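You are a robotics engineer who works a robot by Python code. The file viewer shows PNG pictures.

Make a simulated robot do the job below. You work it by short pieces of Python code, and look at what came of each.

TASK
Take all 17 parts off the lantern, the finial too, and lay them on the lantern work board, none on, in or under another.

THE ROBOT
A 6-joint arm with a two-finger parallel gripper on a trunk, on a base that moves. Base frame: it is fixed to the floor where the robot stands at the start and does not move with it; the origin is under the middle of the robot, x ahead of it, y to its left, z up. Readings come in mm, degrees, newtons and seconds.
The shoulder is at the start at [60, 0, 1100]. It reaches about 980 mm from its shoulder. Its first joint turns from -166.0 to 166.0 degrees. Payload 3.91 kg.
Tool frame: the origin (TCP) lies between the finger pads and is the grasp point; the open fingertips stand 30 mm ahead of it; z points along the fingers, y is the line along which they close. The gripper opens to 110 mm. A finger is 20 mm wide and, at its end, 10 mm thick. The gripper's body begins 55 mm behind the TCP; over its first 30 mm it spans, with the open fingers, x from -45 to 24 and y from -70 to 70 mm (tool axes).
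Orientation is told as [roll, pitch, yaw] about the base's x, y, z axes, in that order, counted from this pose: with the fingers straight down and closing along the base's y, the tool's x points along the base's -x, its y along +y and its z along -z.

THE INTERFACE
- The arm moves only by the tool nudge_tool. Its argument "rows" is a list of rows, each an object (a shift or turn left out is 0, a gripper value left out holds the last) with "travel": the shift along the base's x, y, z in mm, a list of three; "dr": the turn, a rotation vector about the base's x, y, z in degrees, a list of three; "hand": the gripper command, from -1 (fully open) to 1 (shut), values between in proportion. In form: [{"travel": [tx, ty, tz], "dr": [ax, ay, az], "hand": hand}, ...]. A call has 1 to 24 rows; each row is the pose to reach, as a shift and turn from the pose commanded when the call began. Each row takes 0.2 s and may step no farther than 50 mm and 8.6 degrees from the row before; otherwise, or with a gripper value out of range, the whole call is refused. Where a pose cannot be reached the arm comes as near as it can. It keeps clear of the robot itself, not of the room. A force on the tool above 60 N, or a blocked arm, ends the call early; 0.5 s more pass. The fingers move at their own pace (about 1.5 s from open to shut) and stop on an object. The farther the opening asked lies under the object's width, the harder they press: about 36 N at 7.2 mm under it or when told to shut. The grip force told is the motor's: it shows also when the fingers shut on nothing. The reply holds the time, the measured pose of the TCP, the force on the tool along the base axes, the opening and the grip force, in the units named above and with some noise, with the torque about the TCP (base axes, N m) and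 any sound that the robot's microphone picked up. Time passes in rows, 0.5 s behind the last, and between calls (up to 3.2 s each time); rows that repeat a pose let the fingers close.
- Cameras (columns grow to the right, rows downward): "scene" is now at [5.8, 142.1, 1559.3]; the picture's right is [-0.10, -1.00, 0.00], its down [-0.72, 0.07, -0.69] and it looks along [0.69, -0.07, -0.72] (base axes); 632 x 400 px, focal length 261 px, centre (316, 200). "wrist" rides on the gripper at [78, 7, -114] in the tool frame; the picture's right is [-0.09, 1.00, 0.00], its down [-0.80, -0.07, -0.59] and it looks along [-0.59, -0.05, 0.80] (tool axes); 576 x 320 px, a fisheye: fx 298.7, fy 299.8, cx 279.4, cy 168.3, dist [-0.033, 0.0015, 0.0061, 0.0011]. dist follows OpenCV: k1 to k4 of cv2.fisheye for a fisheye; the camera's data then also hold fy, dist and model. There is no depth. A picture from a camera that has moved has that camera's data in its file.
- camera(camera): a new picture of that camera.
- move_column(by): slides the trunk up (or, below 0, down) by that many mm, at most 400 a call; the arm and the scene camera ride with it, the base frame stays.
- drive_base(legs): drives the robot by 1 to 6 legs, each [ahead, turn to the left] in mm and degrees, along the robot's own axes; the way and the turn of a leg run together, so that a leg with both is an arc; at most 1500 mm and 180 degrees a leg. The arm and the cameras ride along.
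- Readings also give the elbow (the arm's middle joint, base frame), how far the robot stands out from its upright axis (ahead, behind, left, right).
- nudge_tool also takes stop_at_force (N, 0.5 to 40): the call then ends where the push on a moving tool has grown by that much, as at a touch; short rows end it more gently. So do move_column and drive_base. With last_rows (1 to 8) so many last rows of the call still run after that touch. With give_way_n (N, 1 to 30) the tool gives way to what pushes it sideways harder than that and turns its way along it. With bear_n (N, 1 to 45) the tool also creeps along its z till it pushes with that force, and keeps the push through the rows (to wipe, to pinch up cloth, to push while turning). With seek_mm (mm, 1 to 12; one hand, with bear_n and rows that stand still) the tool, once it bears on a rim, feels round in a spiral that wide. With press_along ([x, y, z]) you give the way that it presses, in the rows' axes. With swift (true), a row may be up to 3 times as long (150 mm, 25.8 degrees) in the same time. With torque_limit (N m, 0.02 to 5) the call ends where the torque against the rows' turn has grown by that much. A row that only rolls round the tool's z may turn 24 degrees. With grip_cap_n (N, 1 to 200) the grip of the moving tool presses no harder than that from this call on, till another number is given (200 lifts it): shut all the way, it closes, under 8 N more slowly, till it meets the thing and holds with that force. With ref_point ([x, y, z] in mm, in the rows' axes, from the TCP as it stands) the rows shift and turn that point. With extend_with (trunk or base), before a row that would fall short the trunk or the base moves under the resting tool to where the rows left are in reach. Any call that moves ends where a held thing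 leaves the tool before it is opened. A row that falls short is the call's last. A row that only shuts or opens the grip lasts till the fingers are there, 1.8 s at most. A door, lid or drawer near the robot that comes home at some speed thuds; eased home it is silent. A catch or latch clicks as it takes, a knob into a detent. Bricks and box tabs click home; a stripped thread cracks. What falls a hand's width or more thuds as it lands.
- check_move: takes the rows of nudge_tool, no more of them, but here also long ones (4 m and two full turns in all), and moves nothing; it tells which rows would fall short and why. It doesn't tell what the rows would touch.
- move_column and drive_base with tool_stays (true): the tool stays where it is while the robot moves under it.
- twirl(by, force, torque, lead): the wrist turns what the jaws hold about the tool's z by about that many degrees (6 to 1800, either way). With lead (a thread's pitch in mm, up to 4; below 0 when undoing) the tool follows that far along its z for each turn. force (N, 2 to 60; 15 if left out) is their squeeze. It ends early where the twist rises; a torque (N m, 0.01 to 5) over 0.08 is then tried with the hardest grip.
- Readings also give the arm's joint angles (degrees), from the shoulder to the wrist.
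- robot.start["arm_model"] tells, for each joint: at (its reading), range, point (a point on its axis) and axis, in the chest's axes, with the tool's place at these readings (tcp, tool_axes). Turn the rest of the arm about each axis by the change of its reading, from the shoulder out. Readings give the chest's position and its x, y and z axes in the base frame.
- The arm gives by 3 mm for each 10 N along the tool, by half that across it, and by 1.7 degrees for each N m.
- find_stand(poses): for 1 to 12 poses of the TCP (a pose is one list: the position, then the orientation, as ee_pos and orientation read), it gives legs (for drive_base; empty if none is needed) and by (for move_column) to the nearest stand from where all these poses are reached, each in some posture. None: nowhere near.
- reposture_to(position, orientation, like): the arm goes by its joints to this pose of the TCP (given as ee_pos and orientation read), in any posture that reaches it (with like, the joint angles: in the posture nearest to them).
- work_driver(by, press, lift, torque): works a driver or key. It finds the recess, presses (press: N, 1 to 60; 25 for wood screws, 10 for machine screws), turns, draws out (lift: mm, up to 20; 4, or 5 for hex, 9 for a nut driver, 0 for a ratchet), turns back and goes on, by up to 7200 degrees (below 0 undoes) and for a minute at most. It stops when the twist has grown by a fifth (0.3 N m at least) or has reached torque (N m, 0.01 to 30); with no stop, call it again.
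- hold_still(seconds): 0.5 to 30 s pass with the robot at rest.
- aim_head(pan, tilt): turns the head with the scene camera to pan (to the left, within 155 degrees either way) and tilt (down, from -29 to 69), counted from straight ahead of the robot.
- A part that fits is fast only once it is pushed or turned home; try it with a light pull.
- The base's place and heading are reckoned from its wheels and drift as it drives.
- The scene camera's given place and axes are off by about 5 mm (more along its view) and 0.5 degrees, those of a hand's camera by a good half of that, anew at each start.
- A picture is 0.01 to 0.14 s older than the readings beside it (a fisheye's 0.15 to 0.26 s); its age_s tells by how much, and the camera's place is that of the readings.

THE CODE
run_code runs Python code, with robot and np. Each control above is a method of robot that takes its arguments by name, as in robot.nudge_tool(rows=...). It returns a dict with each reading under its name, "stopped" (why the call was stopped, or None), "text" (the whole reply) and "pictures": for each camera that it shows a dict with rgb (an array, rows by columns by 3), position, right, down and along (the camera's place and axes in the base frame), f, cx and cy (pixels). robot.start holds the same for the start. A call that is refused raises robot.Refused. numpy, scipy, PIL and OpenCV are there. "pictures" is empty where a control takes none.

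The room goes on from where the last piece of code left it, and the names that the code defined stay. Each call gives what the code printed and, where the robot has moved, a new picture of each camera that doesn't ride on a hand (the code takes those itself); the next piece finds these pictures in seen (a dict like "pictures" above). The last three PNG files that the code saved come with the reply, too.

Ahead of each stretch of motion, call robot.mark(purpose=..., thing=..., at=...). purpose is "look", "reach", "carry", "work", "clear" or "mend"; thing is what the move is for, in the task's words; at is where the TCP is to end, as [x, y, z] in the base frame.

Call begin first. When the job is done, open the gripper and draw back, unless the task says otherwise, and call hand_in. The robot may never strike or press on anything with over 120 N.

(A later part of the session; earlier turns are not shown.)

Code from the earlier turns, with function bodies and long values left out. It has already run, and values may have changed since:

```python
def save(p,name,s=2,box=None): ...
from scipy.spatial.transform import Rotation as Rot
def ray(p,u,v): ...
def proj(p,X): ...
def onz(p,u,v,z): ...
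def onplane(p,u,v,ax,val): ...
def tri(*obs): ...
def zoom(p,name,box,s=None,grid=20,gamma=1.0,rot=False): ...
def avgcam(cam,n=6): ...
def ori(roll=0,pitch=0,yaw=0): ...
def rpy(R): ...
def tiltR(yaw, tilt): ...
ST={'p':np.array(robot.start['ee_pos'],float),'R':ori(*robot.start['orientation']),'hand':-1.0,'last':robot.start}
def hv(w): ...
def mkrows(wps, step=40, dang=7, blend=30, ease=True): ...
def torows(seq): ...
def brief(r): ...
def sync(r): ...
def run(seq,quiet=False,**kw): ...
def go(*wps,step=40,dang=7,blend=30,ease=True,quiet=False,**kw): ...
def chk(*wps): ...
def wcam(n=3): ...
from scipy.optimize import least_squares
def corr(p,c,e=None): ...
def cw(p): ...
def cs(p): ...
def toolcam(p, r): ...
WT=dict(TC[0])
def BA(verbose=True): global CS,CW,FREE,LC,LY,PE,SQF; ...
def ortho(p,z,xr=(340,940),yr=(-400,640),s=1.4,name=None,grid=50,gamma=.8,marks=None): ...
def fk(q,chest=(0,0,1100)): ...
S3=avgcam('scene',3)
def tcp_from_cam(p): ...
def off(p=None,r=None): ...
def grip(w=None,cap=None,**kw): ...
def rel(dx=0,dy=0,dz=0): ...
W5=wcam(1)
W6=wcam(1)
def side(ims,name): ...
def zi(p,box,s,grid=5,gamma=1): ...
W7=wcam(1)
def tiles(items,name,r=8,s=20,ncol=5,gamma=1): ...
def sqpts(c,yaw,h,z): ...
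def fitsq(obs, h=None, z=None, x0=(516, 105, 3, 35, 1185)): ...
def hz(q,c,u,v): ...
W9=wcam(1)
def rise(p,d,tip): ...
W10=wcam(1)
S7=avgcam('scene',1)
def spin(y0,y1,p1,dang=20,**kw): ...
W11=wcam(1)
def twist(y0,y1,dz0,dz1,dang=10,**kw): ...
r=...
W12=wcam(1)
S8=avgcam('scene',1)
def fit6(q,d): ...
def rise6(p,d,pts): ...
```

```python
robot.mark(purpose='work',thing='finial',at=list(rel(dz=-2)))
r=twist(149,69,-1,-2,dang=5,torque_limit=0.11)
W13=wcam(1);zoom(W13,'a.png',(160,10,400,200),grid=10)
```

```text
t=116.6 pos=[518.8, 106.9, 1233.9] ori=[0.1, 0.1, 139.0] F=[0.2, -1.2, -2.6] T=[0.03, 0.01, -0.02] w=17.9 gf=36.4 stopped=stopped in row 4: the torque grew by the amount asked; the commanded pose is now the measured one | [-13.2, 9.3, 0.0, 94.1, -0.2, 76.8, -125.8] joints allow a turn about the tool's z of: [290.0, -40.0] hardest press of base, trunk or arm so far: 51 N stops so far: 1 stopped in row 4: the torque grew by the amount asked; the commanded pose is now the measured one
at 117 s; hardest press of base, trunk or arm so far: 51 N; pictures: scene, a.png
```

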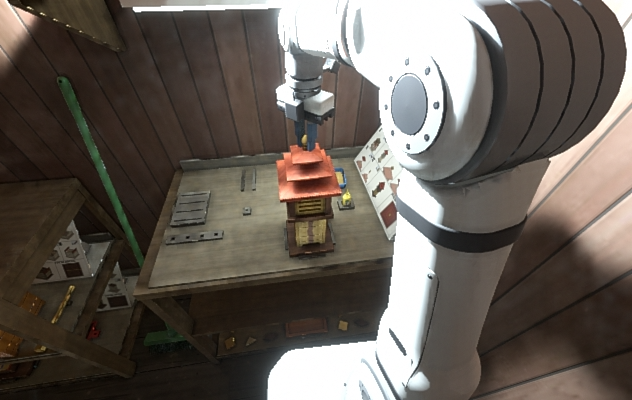

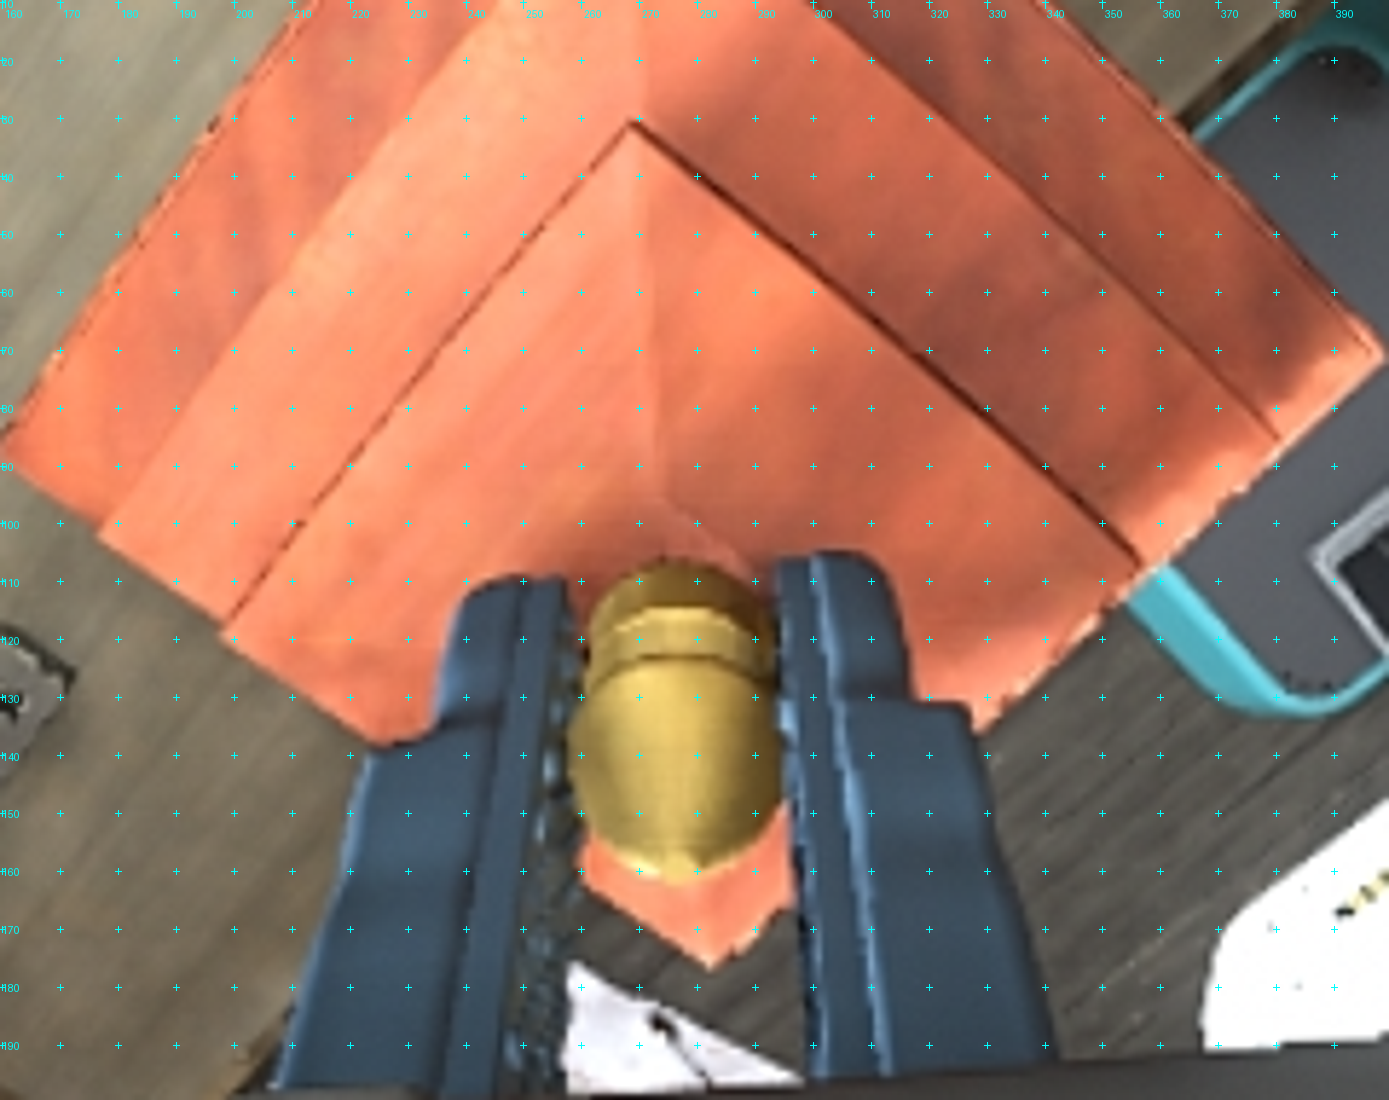

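```python
robot.mark(purpose='reach',thing='finial',at=[511,106,1232])
go((rel(dz=-.5),None,hv(27)),ease=False,quiet=True)
spin(139,3.7,[516,106,1233.5],dang=20)
W14=wcam(1);zoom(W14,'a.png',(160,10,400,200),grid=10);print(off(W14),tcp_from_cam(W14))
```

```text
t=119.2 pos=[514.8, 105.1, 1234.8] ori=[0.0, 0.1, 3.6] F=[0.0, -0.1, -0.8] T=[0.01, 0.0, 0.03] w=26.8 gf=0.1 stopped=None | [-13.2, 8.7, 0.0, 94.7, 0.0, 76.7, 9.6] joints allow a turn about the tool's z of: [160.0, -180.0] hardest press of base, trunk or arm so far: 51 N stops so far: 1
[ 2.5 -1.3 -1.1] (array([ 512.3,  106.4, 1235.9]), array([ 0.15, -0.16,  3.69]))
at 119 s; hardest press of base, trunk or arm so far: 51 N; pictures: scene, a.png
```

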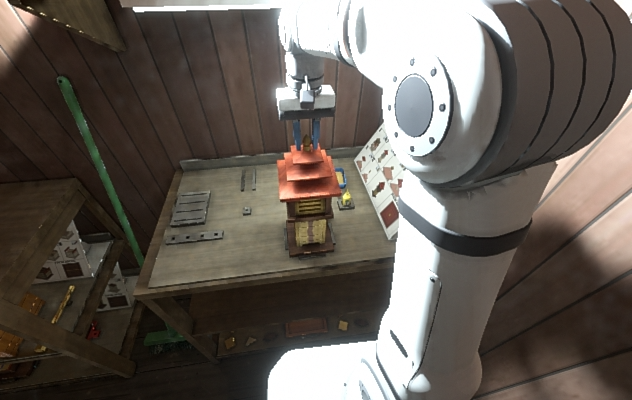

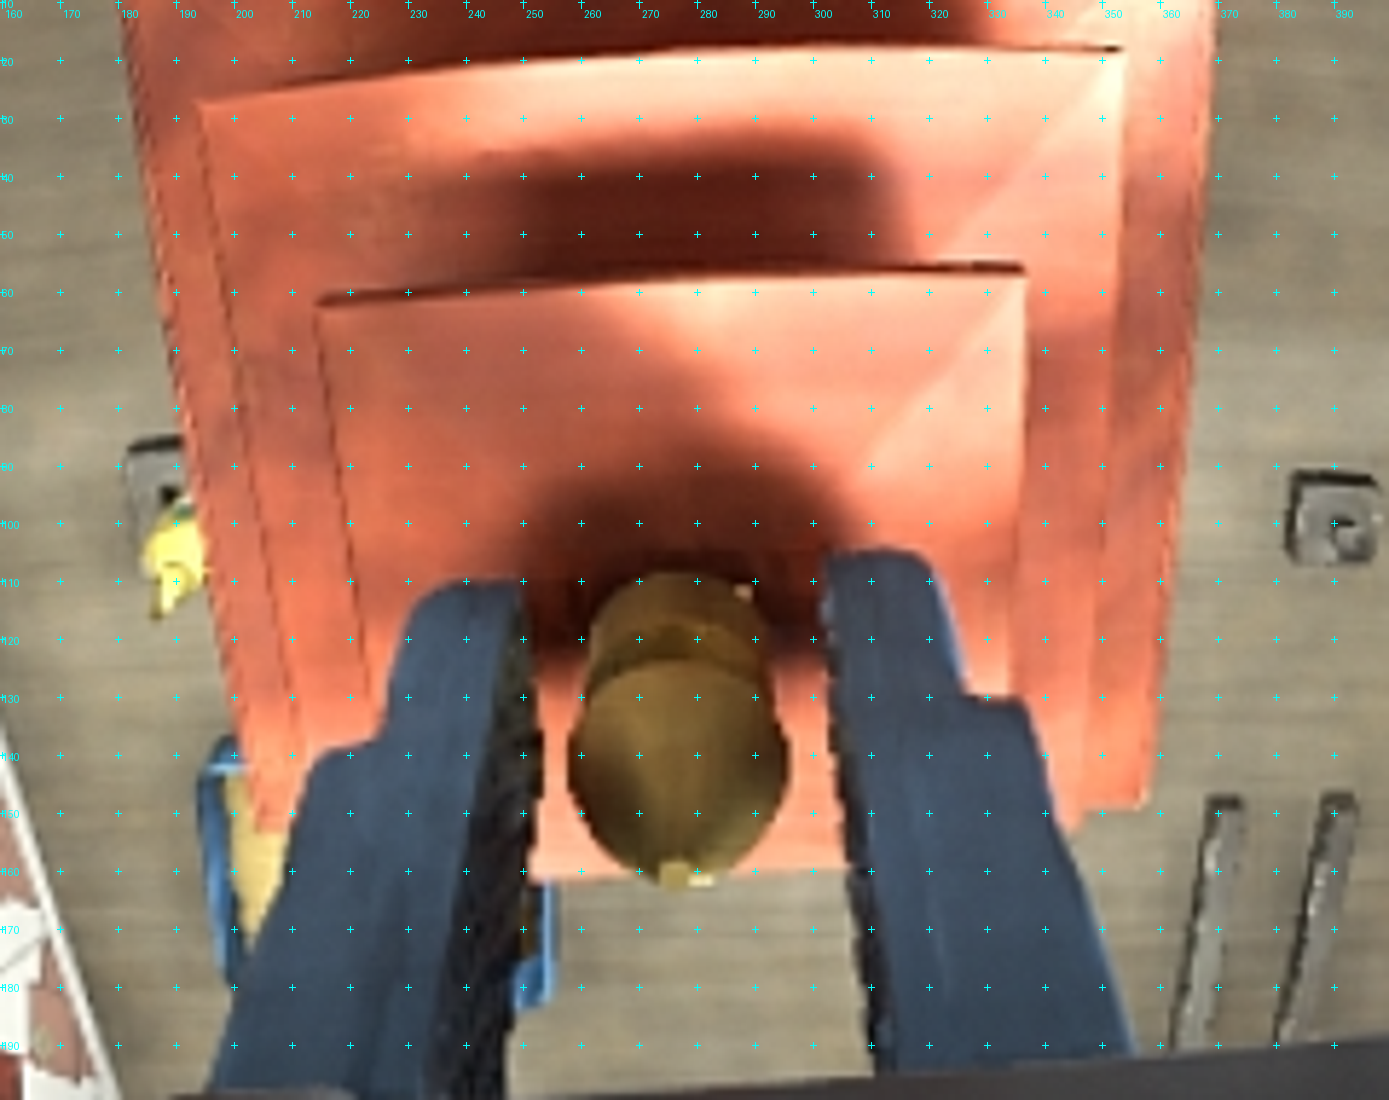

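```python
def wr(p,r=None):
    # wrist picture posed by the arm's own reading
    r=r or ST['last'];R=ori(*r['orientation']);q=corr(WT,CW);q['rgb']=p['rgb']
    q['position']=np.array(r['ee_pos'])+R.apply(q['position'])
    for k in('right','down','along'): q[k]=R.apply(q[k])
    return q
q=wr(W14)
x,e=fitsq([(q,{'FL':(336.8,56.8),'FR':(214.6,62.6)})],h=34.9);print(x,hz(q,x,276,160.5)-x[4]);print(onz(q,276,160.5,x[4]+49.6))
x2,e=fitsq([(q,{'FL':(354,18.7),'FR':(193.8,27.3),'BL':(346,152.5)})],h=53,x0=(516,105,3,53,1150));print(x2,e)
F0=onz(q,276,160.5,x[4]+49.6);sync(ST['last'])
robot.mark(purpose='work',thing='finial',at=[F0[0]-5.5,F0[1],x[4]+40])
r=go(([F0[0]-5.5,F0[1],1231],tiltR(x[2],0),hv(21.5)),([F0[0]-5.5,F0[1],1221],),step=3,blend=0,ease=False,stop_at_force=9)
```

```text
[5.17750e+02 1.05540e+02 1.13000e+00 3.49000e+01 1.18479e+03] 50.59856651365635
[ 518.40479987  104.61816389 1234.39      ]
[ 517.55  104.61    1.16   53.   1152.16] 0.25
t=120.7 pos=[512.4, 105.3, 1228.9] ori=[0.2, -0.4, 1.5] F=[0.3, -0.1, 2.3] T=[0.03, -0.02, -0.03] w=21.9 gf=0.2 stopped=stopped in row 5: the force on the tool changed by as much as was asked; the commanded pose now lies on the row's line, as far along as the tool got | [-13.1, 8.3, 0.0, 96.1, 0.2, 75.2, 11.5] joints allow a turn about the tool's z of: [160.0, -180.0] hardest press of base, trunk or arm so far: 51 N stops so far: 1 stopped in row 5: the force on the tool changed by as much as was asked; the commanded pose now lies on the row's line, as far along as the tool got
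at 121 s; hardest press of base, trunk or arm so far: 51 N; pictures: scene
```

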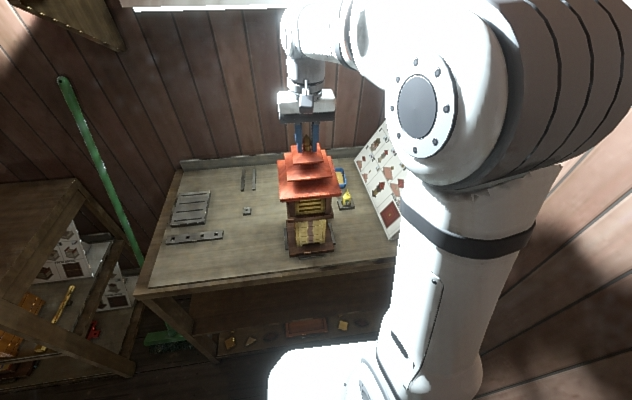

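```python
W15=wcam(1)
go((rel(dz=-2),),ease=False)
grip(cap=36)
W15b=wcam(1)
Pv=np.array([F0[0],ST['p'][1],1219.5])
def rock(t0,t1,Pv,rise=0,yaw=1.5,d=2.5,**kw):
    n=int(np.ceil(abs(t1-t0)/d));v=tiltR(yaw,t0).inv().apply(ST['p']-Pv)
    seq=[(Pv+[0,0,rise*(i+1)/n]+tiltR(yaw,t0+(t1-t0)*(i+1)/n).apply(v),tiltR(yaw,t0+(t1-t0)*(i+1)/n),ST['hand']) for i in range(n)]
    return run(seq,**kw)
r=rock(0,14,Pv,rise=1,stop_at_force=22)
W16=wcam(1);S9=avgcam('scene',1)
side([zi(W15b,(200,40,350,200),5.5,10,.7),zi(W16,(200,0,350,160),5.5,10,.7)],'a.png')
side([zi(p,(270,120,350,260),7,10) for p in (S3,S9)],'b.png')
```

```text
t=121.3 pos=[512.4, 105.0, 1228.7] ori=[0.3, -0.4, 1.5] F=[0.2, 0.9, 5.2] T=[0.06, 0.01, 0.02] w=22.0 gf=0.2 stopped=None | [-13.0, 8.3, 0.0, 96.2, 0.2, 75.1, 11.4] joints allow a turn about the tool's z of: [160.0, -180.0] hardest press of base, trunk or arm so far: 51 N stops so far: 1
t=122.1 pos=[512.4, 105.4, 1229.0] ori=[0.2, -0.3, 1.5] F=[-1.1, 0.9, 7.5] T=[-0.07, -0.06, -0.01] w=18.3 gf=36.3 stopped=None | [-13.1, 8.4, 0.0, 96.0, 0.0, 75.3, 11.6] mean force: [0.28, 0.7, 6.2] joints allow a turn about the tool's z of: [160.0, -180.0] hardest press of base, trunk or arm so far: 51 N stops so far: 1
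t=123.8 pos=[508.2, 105.9, 1230.6] ori=[0.1, -13.7, 1.5] F=[-2.7, 1.8, 11.3] T=[-0.02, 0.16, -0.01] w=18.3 gf=36.1 stopped=None | [-14.5, 1.6, 0.0, 105.0, -3.4, 60.1, 14.3] joints allow a turn about the tool's z of: [150.0, -180.0] heard: pop hardest press of base, trunk or arm so far: 51 N stops so far: 1
at 124 s; hardest press of base, trunk or arm so far: 51 N; pictures: scene, a.png, b.png
```

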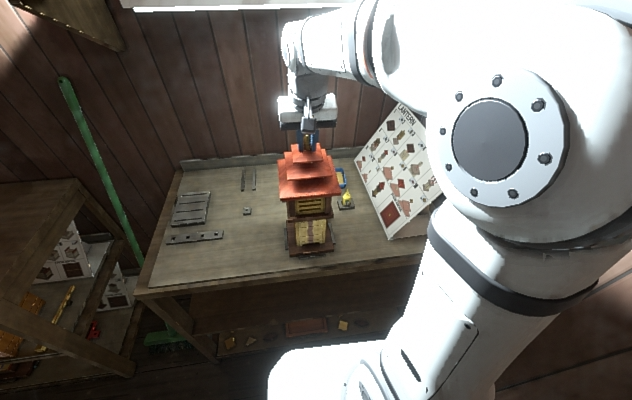

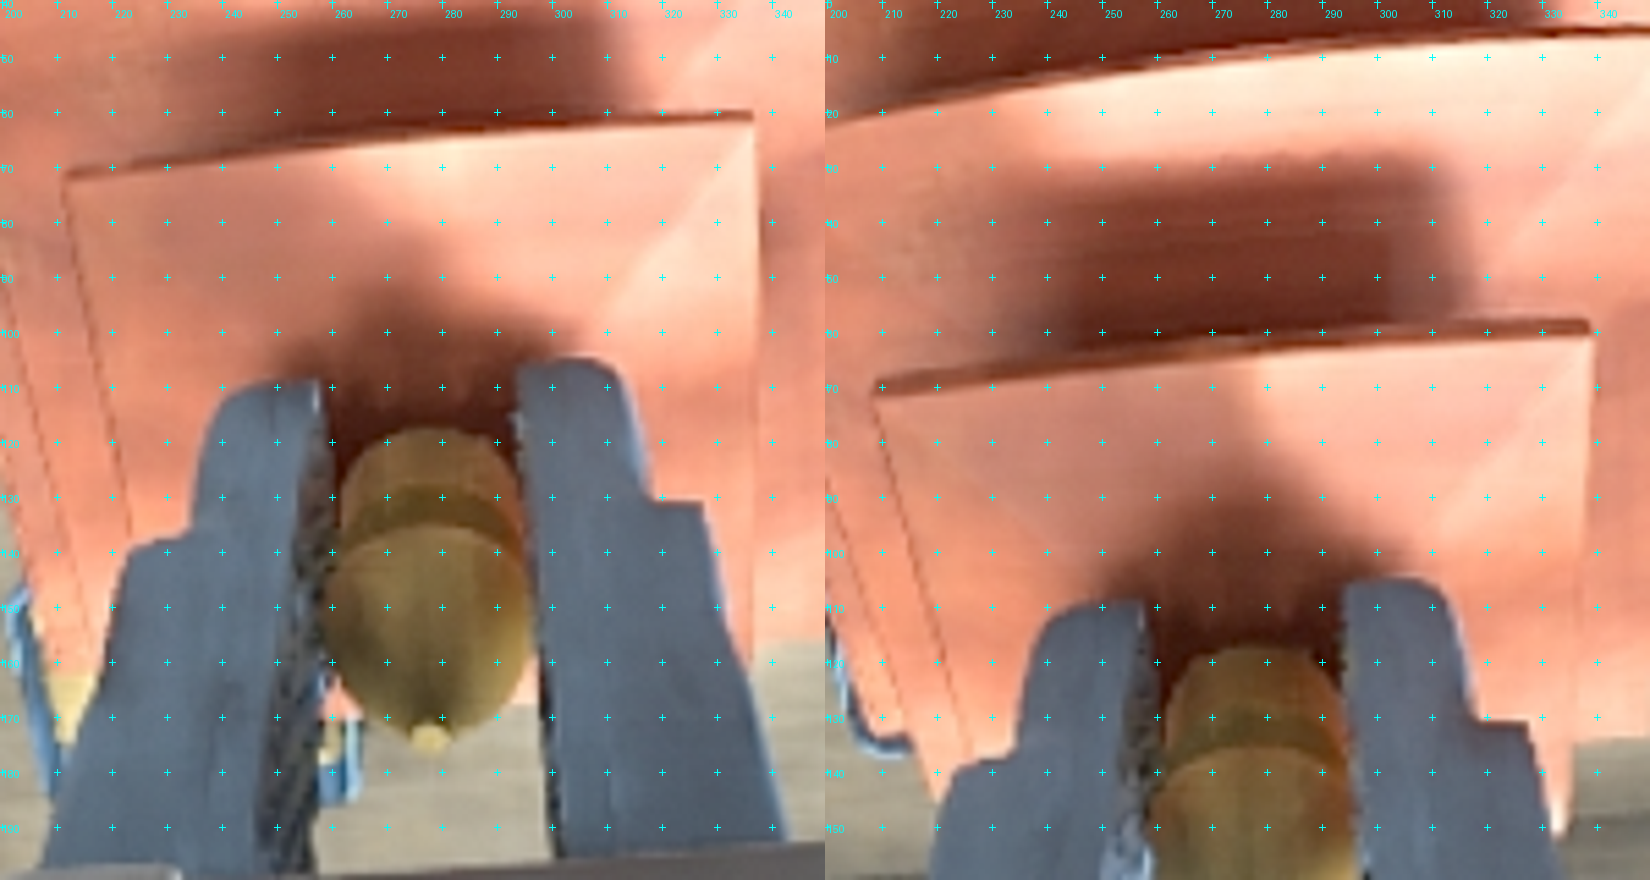

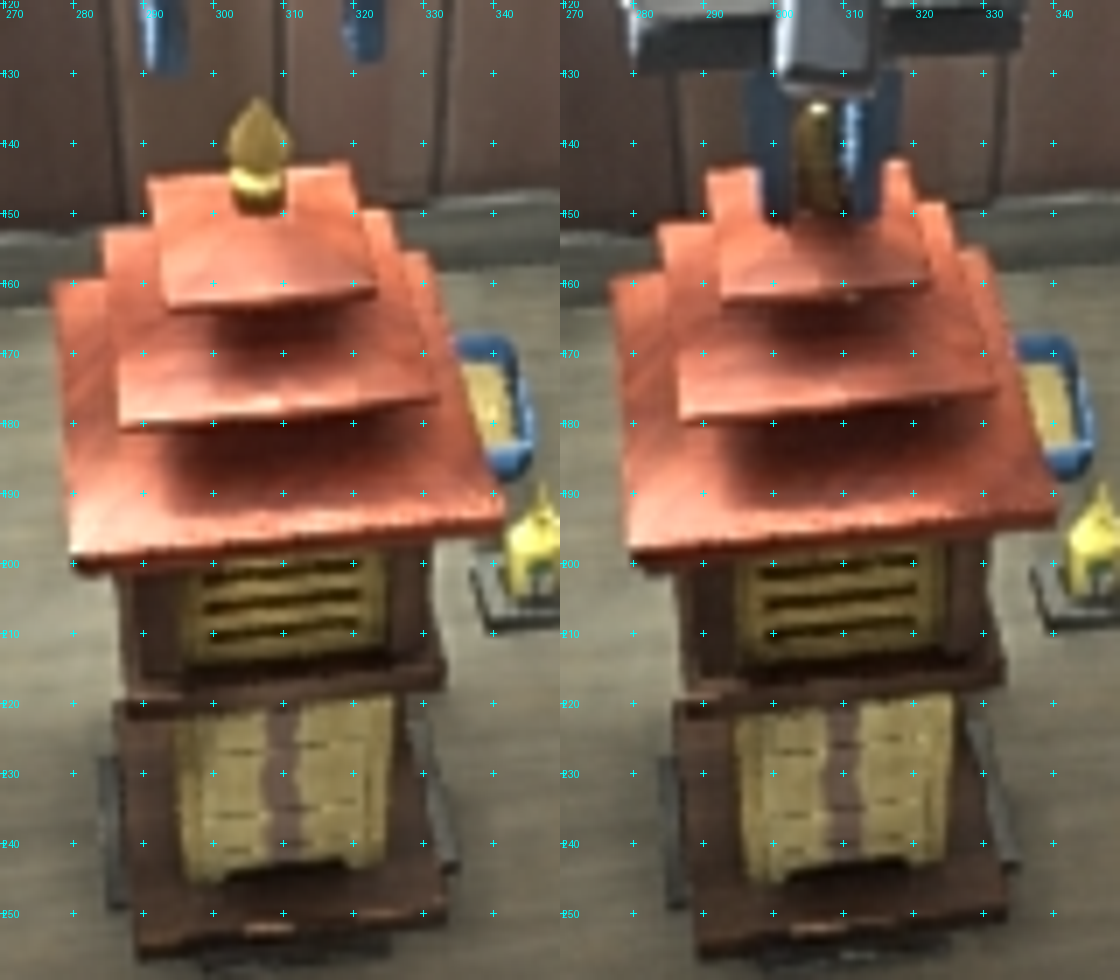

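```python
robot.mark(purpose='work',thing='finial',at=list(rel(4,0,30)))
Pv1=Pv+[0,0,1];v=tiltR(1.5,14).inv().apply(ST['p']-Pv1)
seq=[]
for t,dz in ((12,2.5),(9,4.5),(6,6.5),(3,8.5),(0,11),(0,15),(0,20),(0,26),(0,32)):
    seq.append((Pv1+[0,0,dz]+tiltR(1.5,t).apply(v),tiltR(1.5,t),1.0))
r=run(seq+[seq[-1]],stop_at_force=16)
W17=wcam(1);S10=avgcam('scene',1)
zoom(W17,'a.png',(160,10,400,200),grid=10,gamma=.8)
side([zi(p,(270,100,350,260),7,10) for p in (S3,S10)],'b.png')
```

```text
t=126.1 pos=[511.8, 105.6, 1260.4] ori=[0.0, 0.2, 1.6] F=[0.2, -0.2, 0.0] T=[0.01, 0.01, -0.01] w=18.3 gf=35.8 stopped=None | [-13.1, 8.1, 0.0, 91.6, 0.0, 80.4, 11.6] joints allow a turn about the tool's z of: [160.0, -180.0] hardest press of base, trunk or arm so far: 51 N stops so far: 1
at 126 s; hardest press of base, trunk or arm so far: 51 N; pictures: scene, a.png, b.png
```

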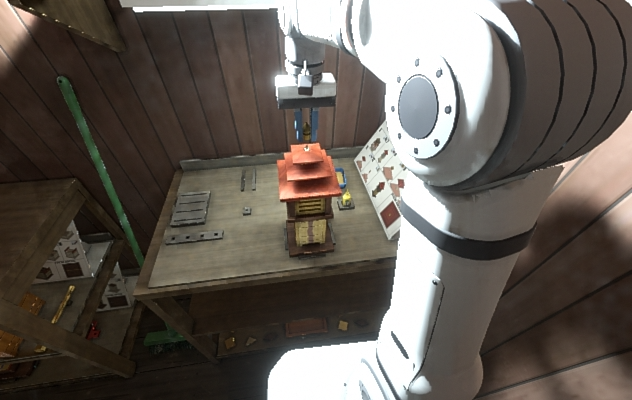

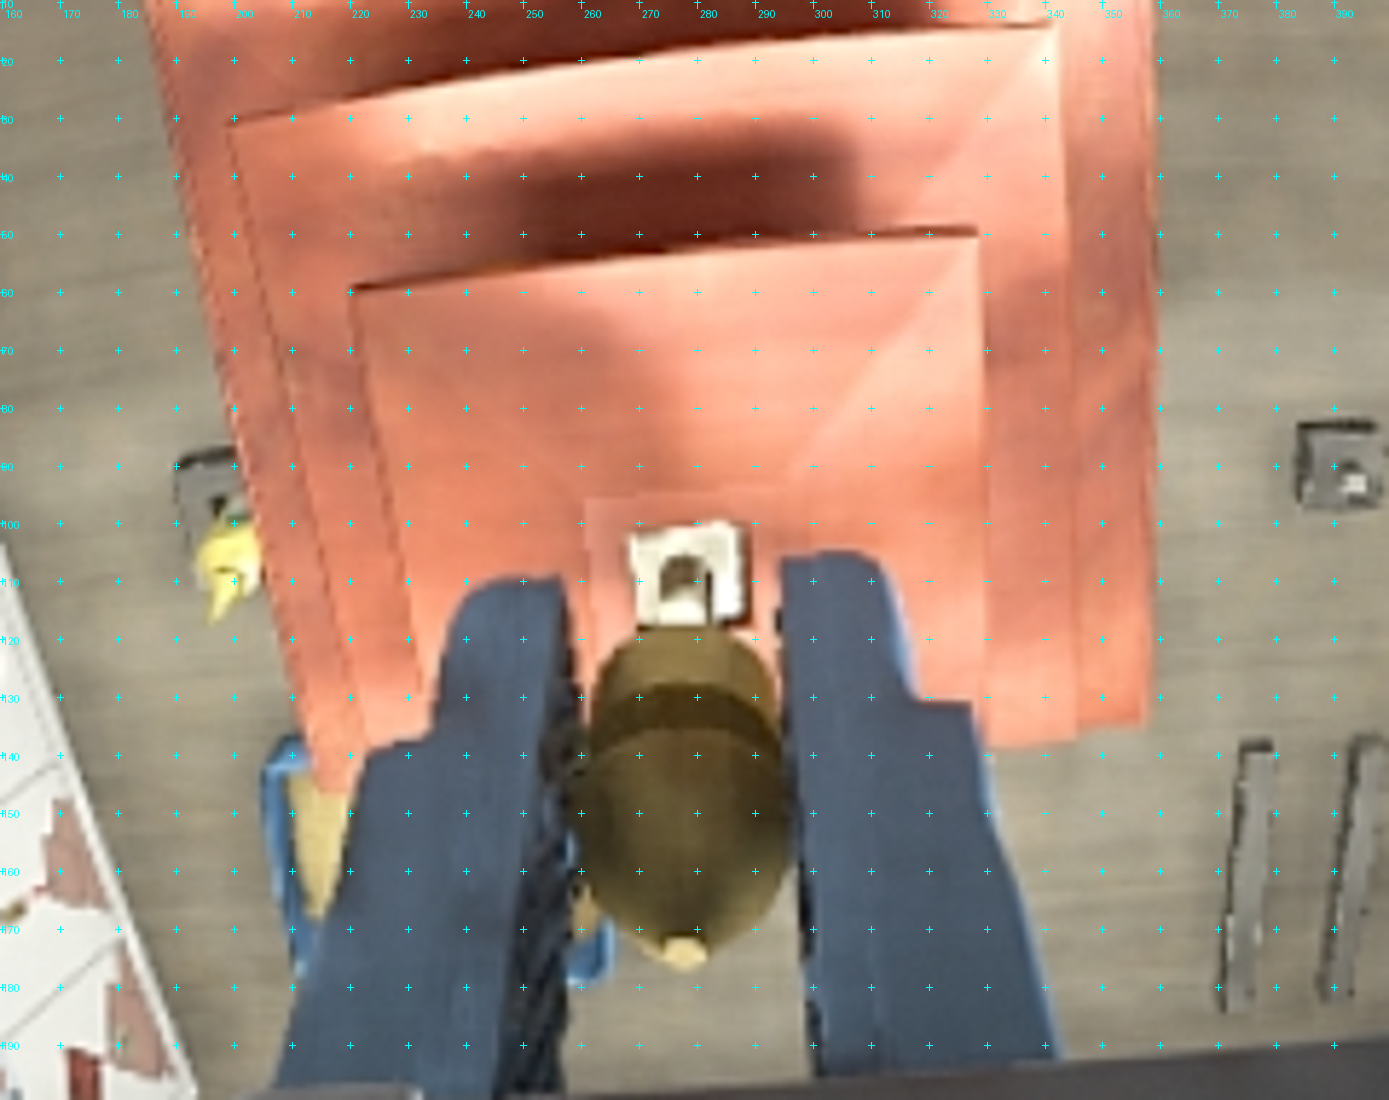

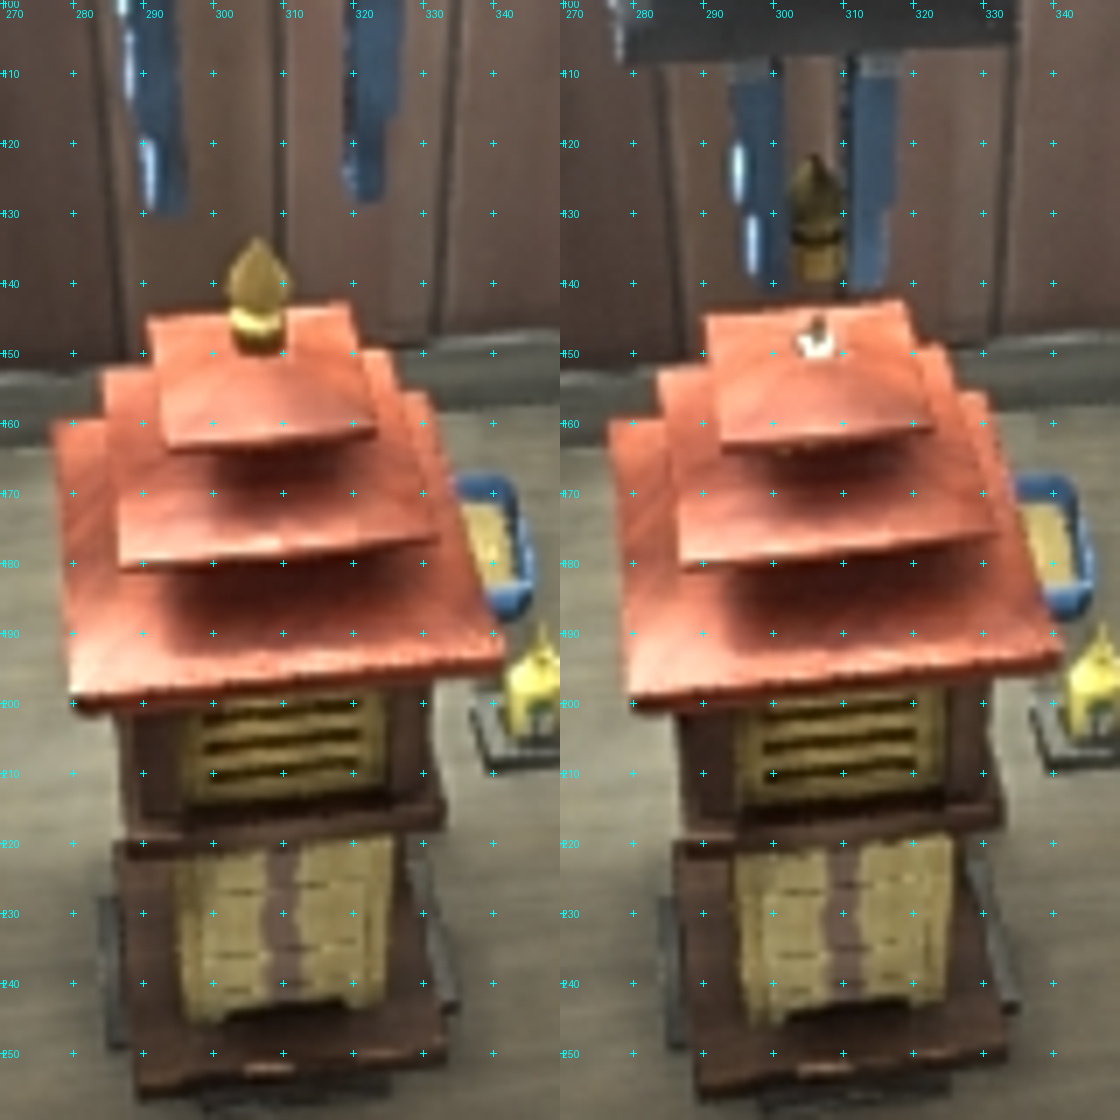

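```python
def ik(p,R,q0):
    idx=[0,1,3,4,5,6]
    def res(x):
        q=np.zeros(7);q[idx]=x;_,t,A=fk(q,(0,1,1099.5))
        return np.r_[t-p,200*(Rot.from_matrix(A)*R.inv()).as_rotvec()]
    s=least_squares(res,np.array(q0,float)[idx],xtol=1e-4,ftol=1e-4);q=np.zeros(7);q[idx]=s.x;return q,np.abs(s.fun).max()
def bx(c,h,z0,z1,yaw=2.2):
    h=(h,h) if np.isscalar(h) else h
    return (np.array([c[0],c[1],(z0+z1)/2.]),np.array([h[0],h[1],(z1-z0)/2.]),Rot.from_euler('z',yaw,degrees=True))
LC0=(516,105.3)
OBST={'shelf':bx((760,150),(170,520),1440,1500),'r3':bx(LC0,35,1180,1205),'r2':bx(LC0,53,1146,1170),'r1':bx(LC0,74,1100,1130),'cage':bx(LC0,55,1020,1105),'deck':bx(LC0,61,1008,1021),'ped':bx(LC0,46,860,1010),'base':bx(LC0,82,850,862),'glue':bx((640,-43),14,850,945),'sponge':bx((785,-5),(55,62),850,880),'rack':bx((682,515),(80,60),850,864),'holder':bx((547,475),(17,91),850,862),'peg1':bx((645,317),15,850,872),'peg2':bx((697,176),15,850,868),'rails':bx((815,321),(63,29),850,860),'bench':bx((650,110),(275,500),780,850),
 'card':(np.array([693,-275,941.]),np.array([212,150,75.]),Rot.from_euler('z',2.2,degrees=True)*Rot.from_euler('x',-62,degrees=True))}
OBST['card']=(np.array([689,-143,850.])+OBST['card'][2].apply([0,-150,-75]),)+OBST['card'][1:]
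def bodypts(p,R,q,w=110):
    P,_,_=fk(q,(0,1,1099.5));out=[]
    for a,b,rad,nm in ((P[1],P[3],62,'upper'),(P[3],P[4],60,'elbow'),(P[4],P[5],46,'fore'),(P[5],P[6],46,'wrist')):
        for t in np.linspace(0,1,12): out.append((a+(b-a)*t,rad,nm))
    out.append((p+R.apply([0,0,-125]),42,'flange'))
    for x in(-45,-10,24):
        for y in(-57,-28,0,28,57):
            for z in(-55,-85,-115): out.append((p+R.apply([x,y,z]),0,'body'))
    out.append((p+R.apply([84,7,-124]),27,'cam'))
    for s in(-1,1):
        for x in(-10,10):
            for y,z in((0,32),(10,32),(17,10),(17,-25),(17,-55)): out.append((p+R.apply([x,s*(w/2+y),z]),0,'finger'))
    return out
def clear(seq,skip=(),held=None,top=5):
    q=ST['last']['joint angles'];best={};qs=[]
    for i,(p,R,h) in enumerate(seq):
        q,e=ik(p,R,q);qs.append(q)
        if e>1: print('row',i,'ik err',round(e,1))
        B=bodypts(p,R,q,(1-h)*55)
        if held is not None: B+=[(p+R.apply(v),0,'held') for v in held]
        X=np.array([b[0] for b in B]);rad=np.array([b[1] for b in B]);nm=np.array([b[2] for b in B])
        for k,(c,hh,Rb) in OBST.items():
            if k in skip: continue
            L=np.abs(Rb.inv().apply(X-c))-hh;d=np.linalg.norm(np.maximum(L,0),axis=1)+np.minimum(L.max(1),0)-rad
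            for n in set(nm):
                m=d[nm==n].min()
                if m<best.get((k,n),(1e9,))[0]: best[(k,n)]=(m,i)
    print('rows',len(seq),[(k[0],str(k[1]),int(round(v[0])),v[1]) for k,v in sorted(best.items(),key=lambda kv:kv[1][0])[:top]],'q end',np.round(q).tolist())
    return qs
seq=mkrows([([512,190,1268],None),([560,400,1130],tiltR(20,0)),([582,430,960],tiltR(25,0)),([582,430,893],None)],blend=60)
clear(seq);print(robot.check_move(rows=torows(seq))['text'])
```

```text
rows 16 [('holder', 'finger', 3, 15), ('bench', 'finger', 11, 15), ('shelf', 'wrist', 12, 4), ('shelf', 'fore', 12, 4), ('rack', 'finger', 20, 15)] q end [-39.0, 57.0, 0.0, 70.0, 0.0, 54.0, 14.0]
every row is in reach
at 126 s; hardest press of base, trunk or arm so far: 51 N; pictures: scene
```

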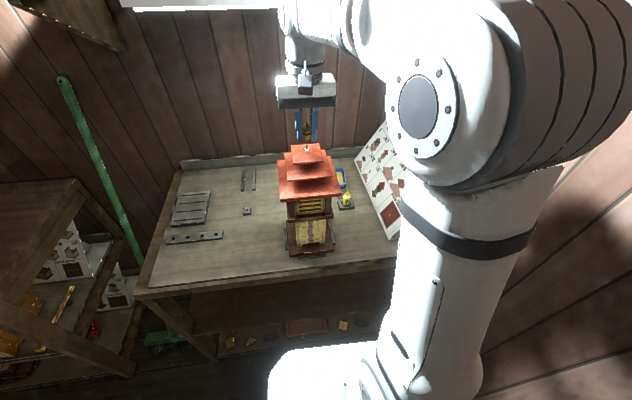

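```python
robot.mark(purpose='carry',thing='finial',at=[594,420,883])
seq=mkrows([([510,190,1266],None),([515,385,1130],tiltR(2.2,0)),([594,420,970],None),([594,420,894],None)],blend=60)
clear(seq);run(seq)
r=go((rel(dz=-18),),step=3,ease=False,stop_at_force=2.5)
Wp=wcam(1);zoom(Wp,'a.png',(160,10,400,200),grid=10,gamma=.8)
```

```text
rows 16 [('bench', 'finger', 12, 15), ('holder', 'finger', 18, 15), ('rack', 'finger', 22, 15), ('r3', 'finger', 24, 0), ('shelf', 'wrist', 29, 3)] q end [-38.0, 57.0, 0.0, 69.0, 0.0, 54.0, 36.0]
t=129.8 pos=[595.0, 421.1, 893.3] ori=[0.0, 0.4, 1.9] F=[0.2, -0.4, -0.5] T=[0.02, -0.02, 0.05] w=18.3 gf=35.7 stopped=None | [-38.2, 57.5, 0.0, 68.0, 0.2, 54.7, 36.0] joints allow a turn about the tool's z of: [130.0, -200.0] hardest press of base, trunk or arm so far: 51 N stops so far: 1
t=131.6 pos=[594.7, 420.7, 882.0] ori=[0.0, 0.4, 1.9] F=[0.9, -0.2, 0.4] T=[-0.01, 0.01, 0.01] w=18.3 gf=36.2 stopped=stopped in row 6: the force on the tool changed by as much as was asked; the commanded pose now lies on the row's line, as far along as the tool got | [-38.1, 58.5, 0.0, 68.0, 0.2, 53.7, 36.0] joints allow a turn about the tool's z of: [130.0, -200.0] hardest press of base, trunk or arm so far: 51 N stops so far: 1 stopped in row 6: the force on the tool changed by as much as was asked; the commanded pose now lies on the row's line, as far along as the tool got
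at 132 s; hardest press of base, trunk or arm so far: 51 N; pictures: scene, a.png
```

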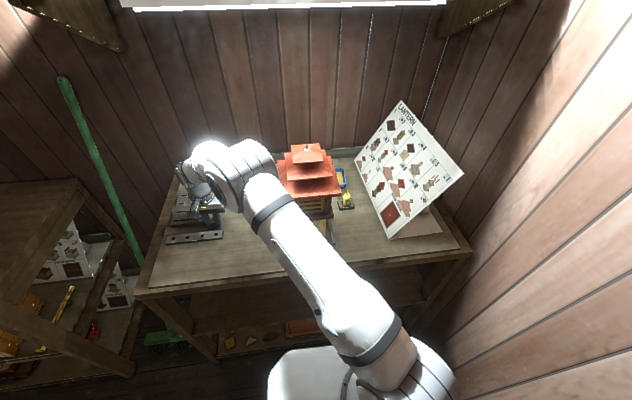

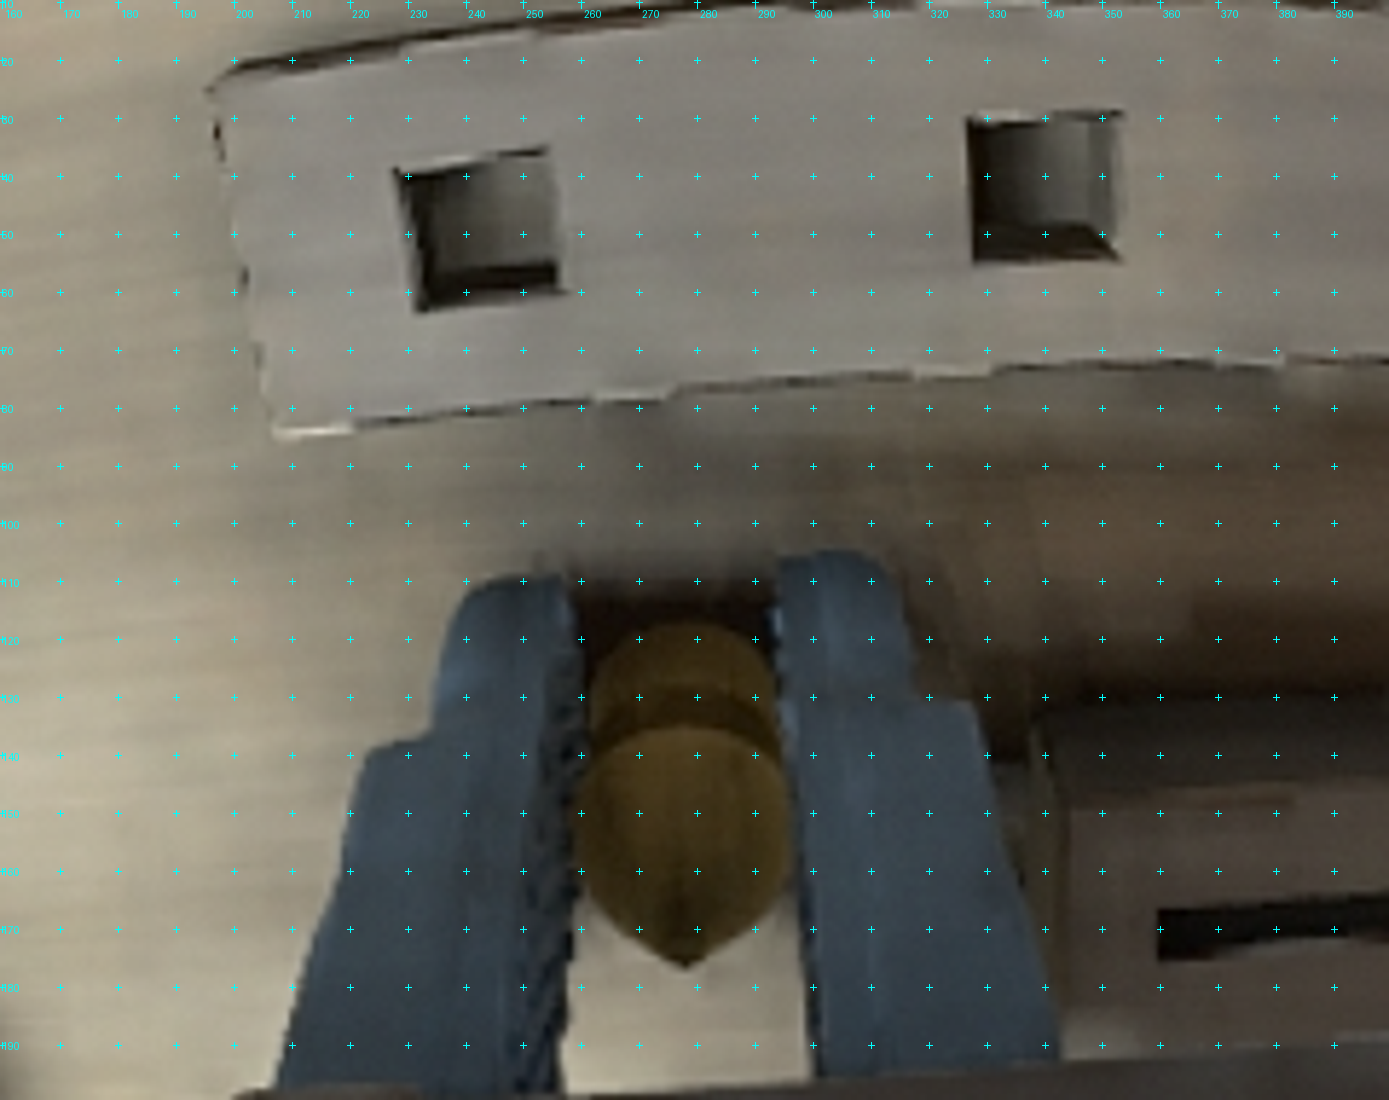

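```python
SC=avgcam('scene',2);zoom(SC,'c.png',(350,95,470,245),grid=0)
robot.mark(purpose='clear',thing='finial',at=list(rel(dz=70)))
grip(32)
go((rel(dz=60),),step=30,quiet=True)
Wp=wcam(1)
robot.mark(purpose='reach',thing='top roof',at=[516.5,105.5,1212])
seq=mkrows([([570,410,1010],None),([512,370,1150],None,hv(70)),([510,200,1262],None,hv(86)),([516,105.5,1252],tiltR(1.5,0))],blend=60)
clear(seq);run(seq)
W18=wcam(1);zoom(W18,'a.png',(160,0,400,200),grid=10,gamma=.8)
zoom(Wp,'b.png',(160,0,400,200),grid=10,gamma=.8)
```

```text
t=132.1 pos=[594.1, 420.9, 882.2] ori=[0.0, 0.3, 1.9] F=[0.3, 0.3, 0.6] T=[0.0, -0.01, 0.02] w=32.2 gf=0.1 stopped=None | [-38.2, 58.4, 0.0, 68.2, 0.2, 53.6, 36.0] mean force: [0.24, -0.02, 0.74] joints allow a turn about the tool's z of: [130.0, -200.0] hardest press of base, trunk or arm so far: 51 N stops so far: 1
rows 15 [('r3', 'finger', 16, 13), ('shelf', 'wrist', 28, 9), ('shelf', 'fore', 28, 9), ('r2', 'finger', 46, 10), ('shelf', 'flange', 54, 12)] q end [-13.0, 9.0, 0.0, 92.0, 0.0, 79.0, 11.0]
t=136.9 pos=[516.4, 107.3, 1252.9] ori=[-0.1, -0.4, 1.6] F=[0.4, 0.4, 0.1] T=[0.03, 0.02, 0.02] w=86.0 gf=0.1 stopped=None | [-13.3, 8.7, 0.0, 92.1, -0.2, 78.9, 11.7] joints allow a turn about the tool's z of: [160.0, -180.0] hardest press of base, trunk or arm so far: 51 N stops so far: 1
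at 137 s; hardest press of base, trunk or arm so far: 51 N; pictures: scene, c.png, a.png, b.png
```

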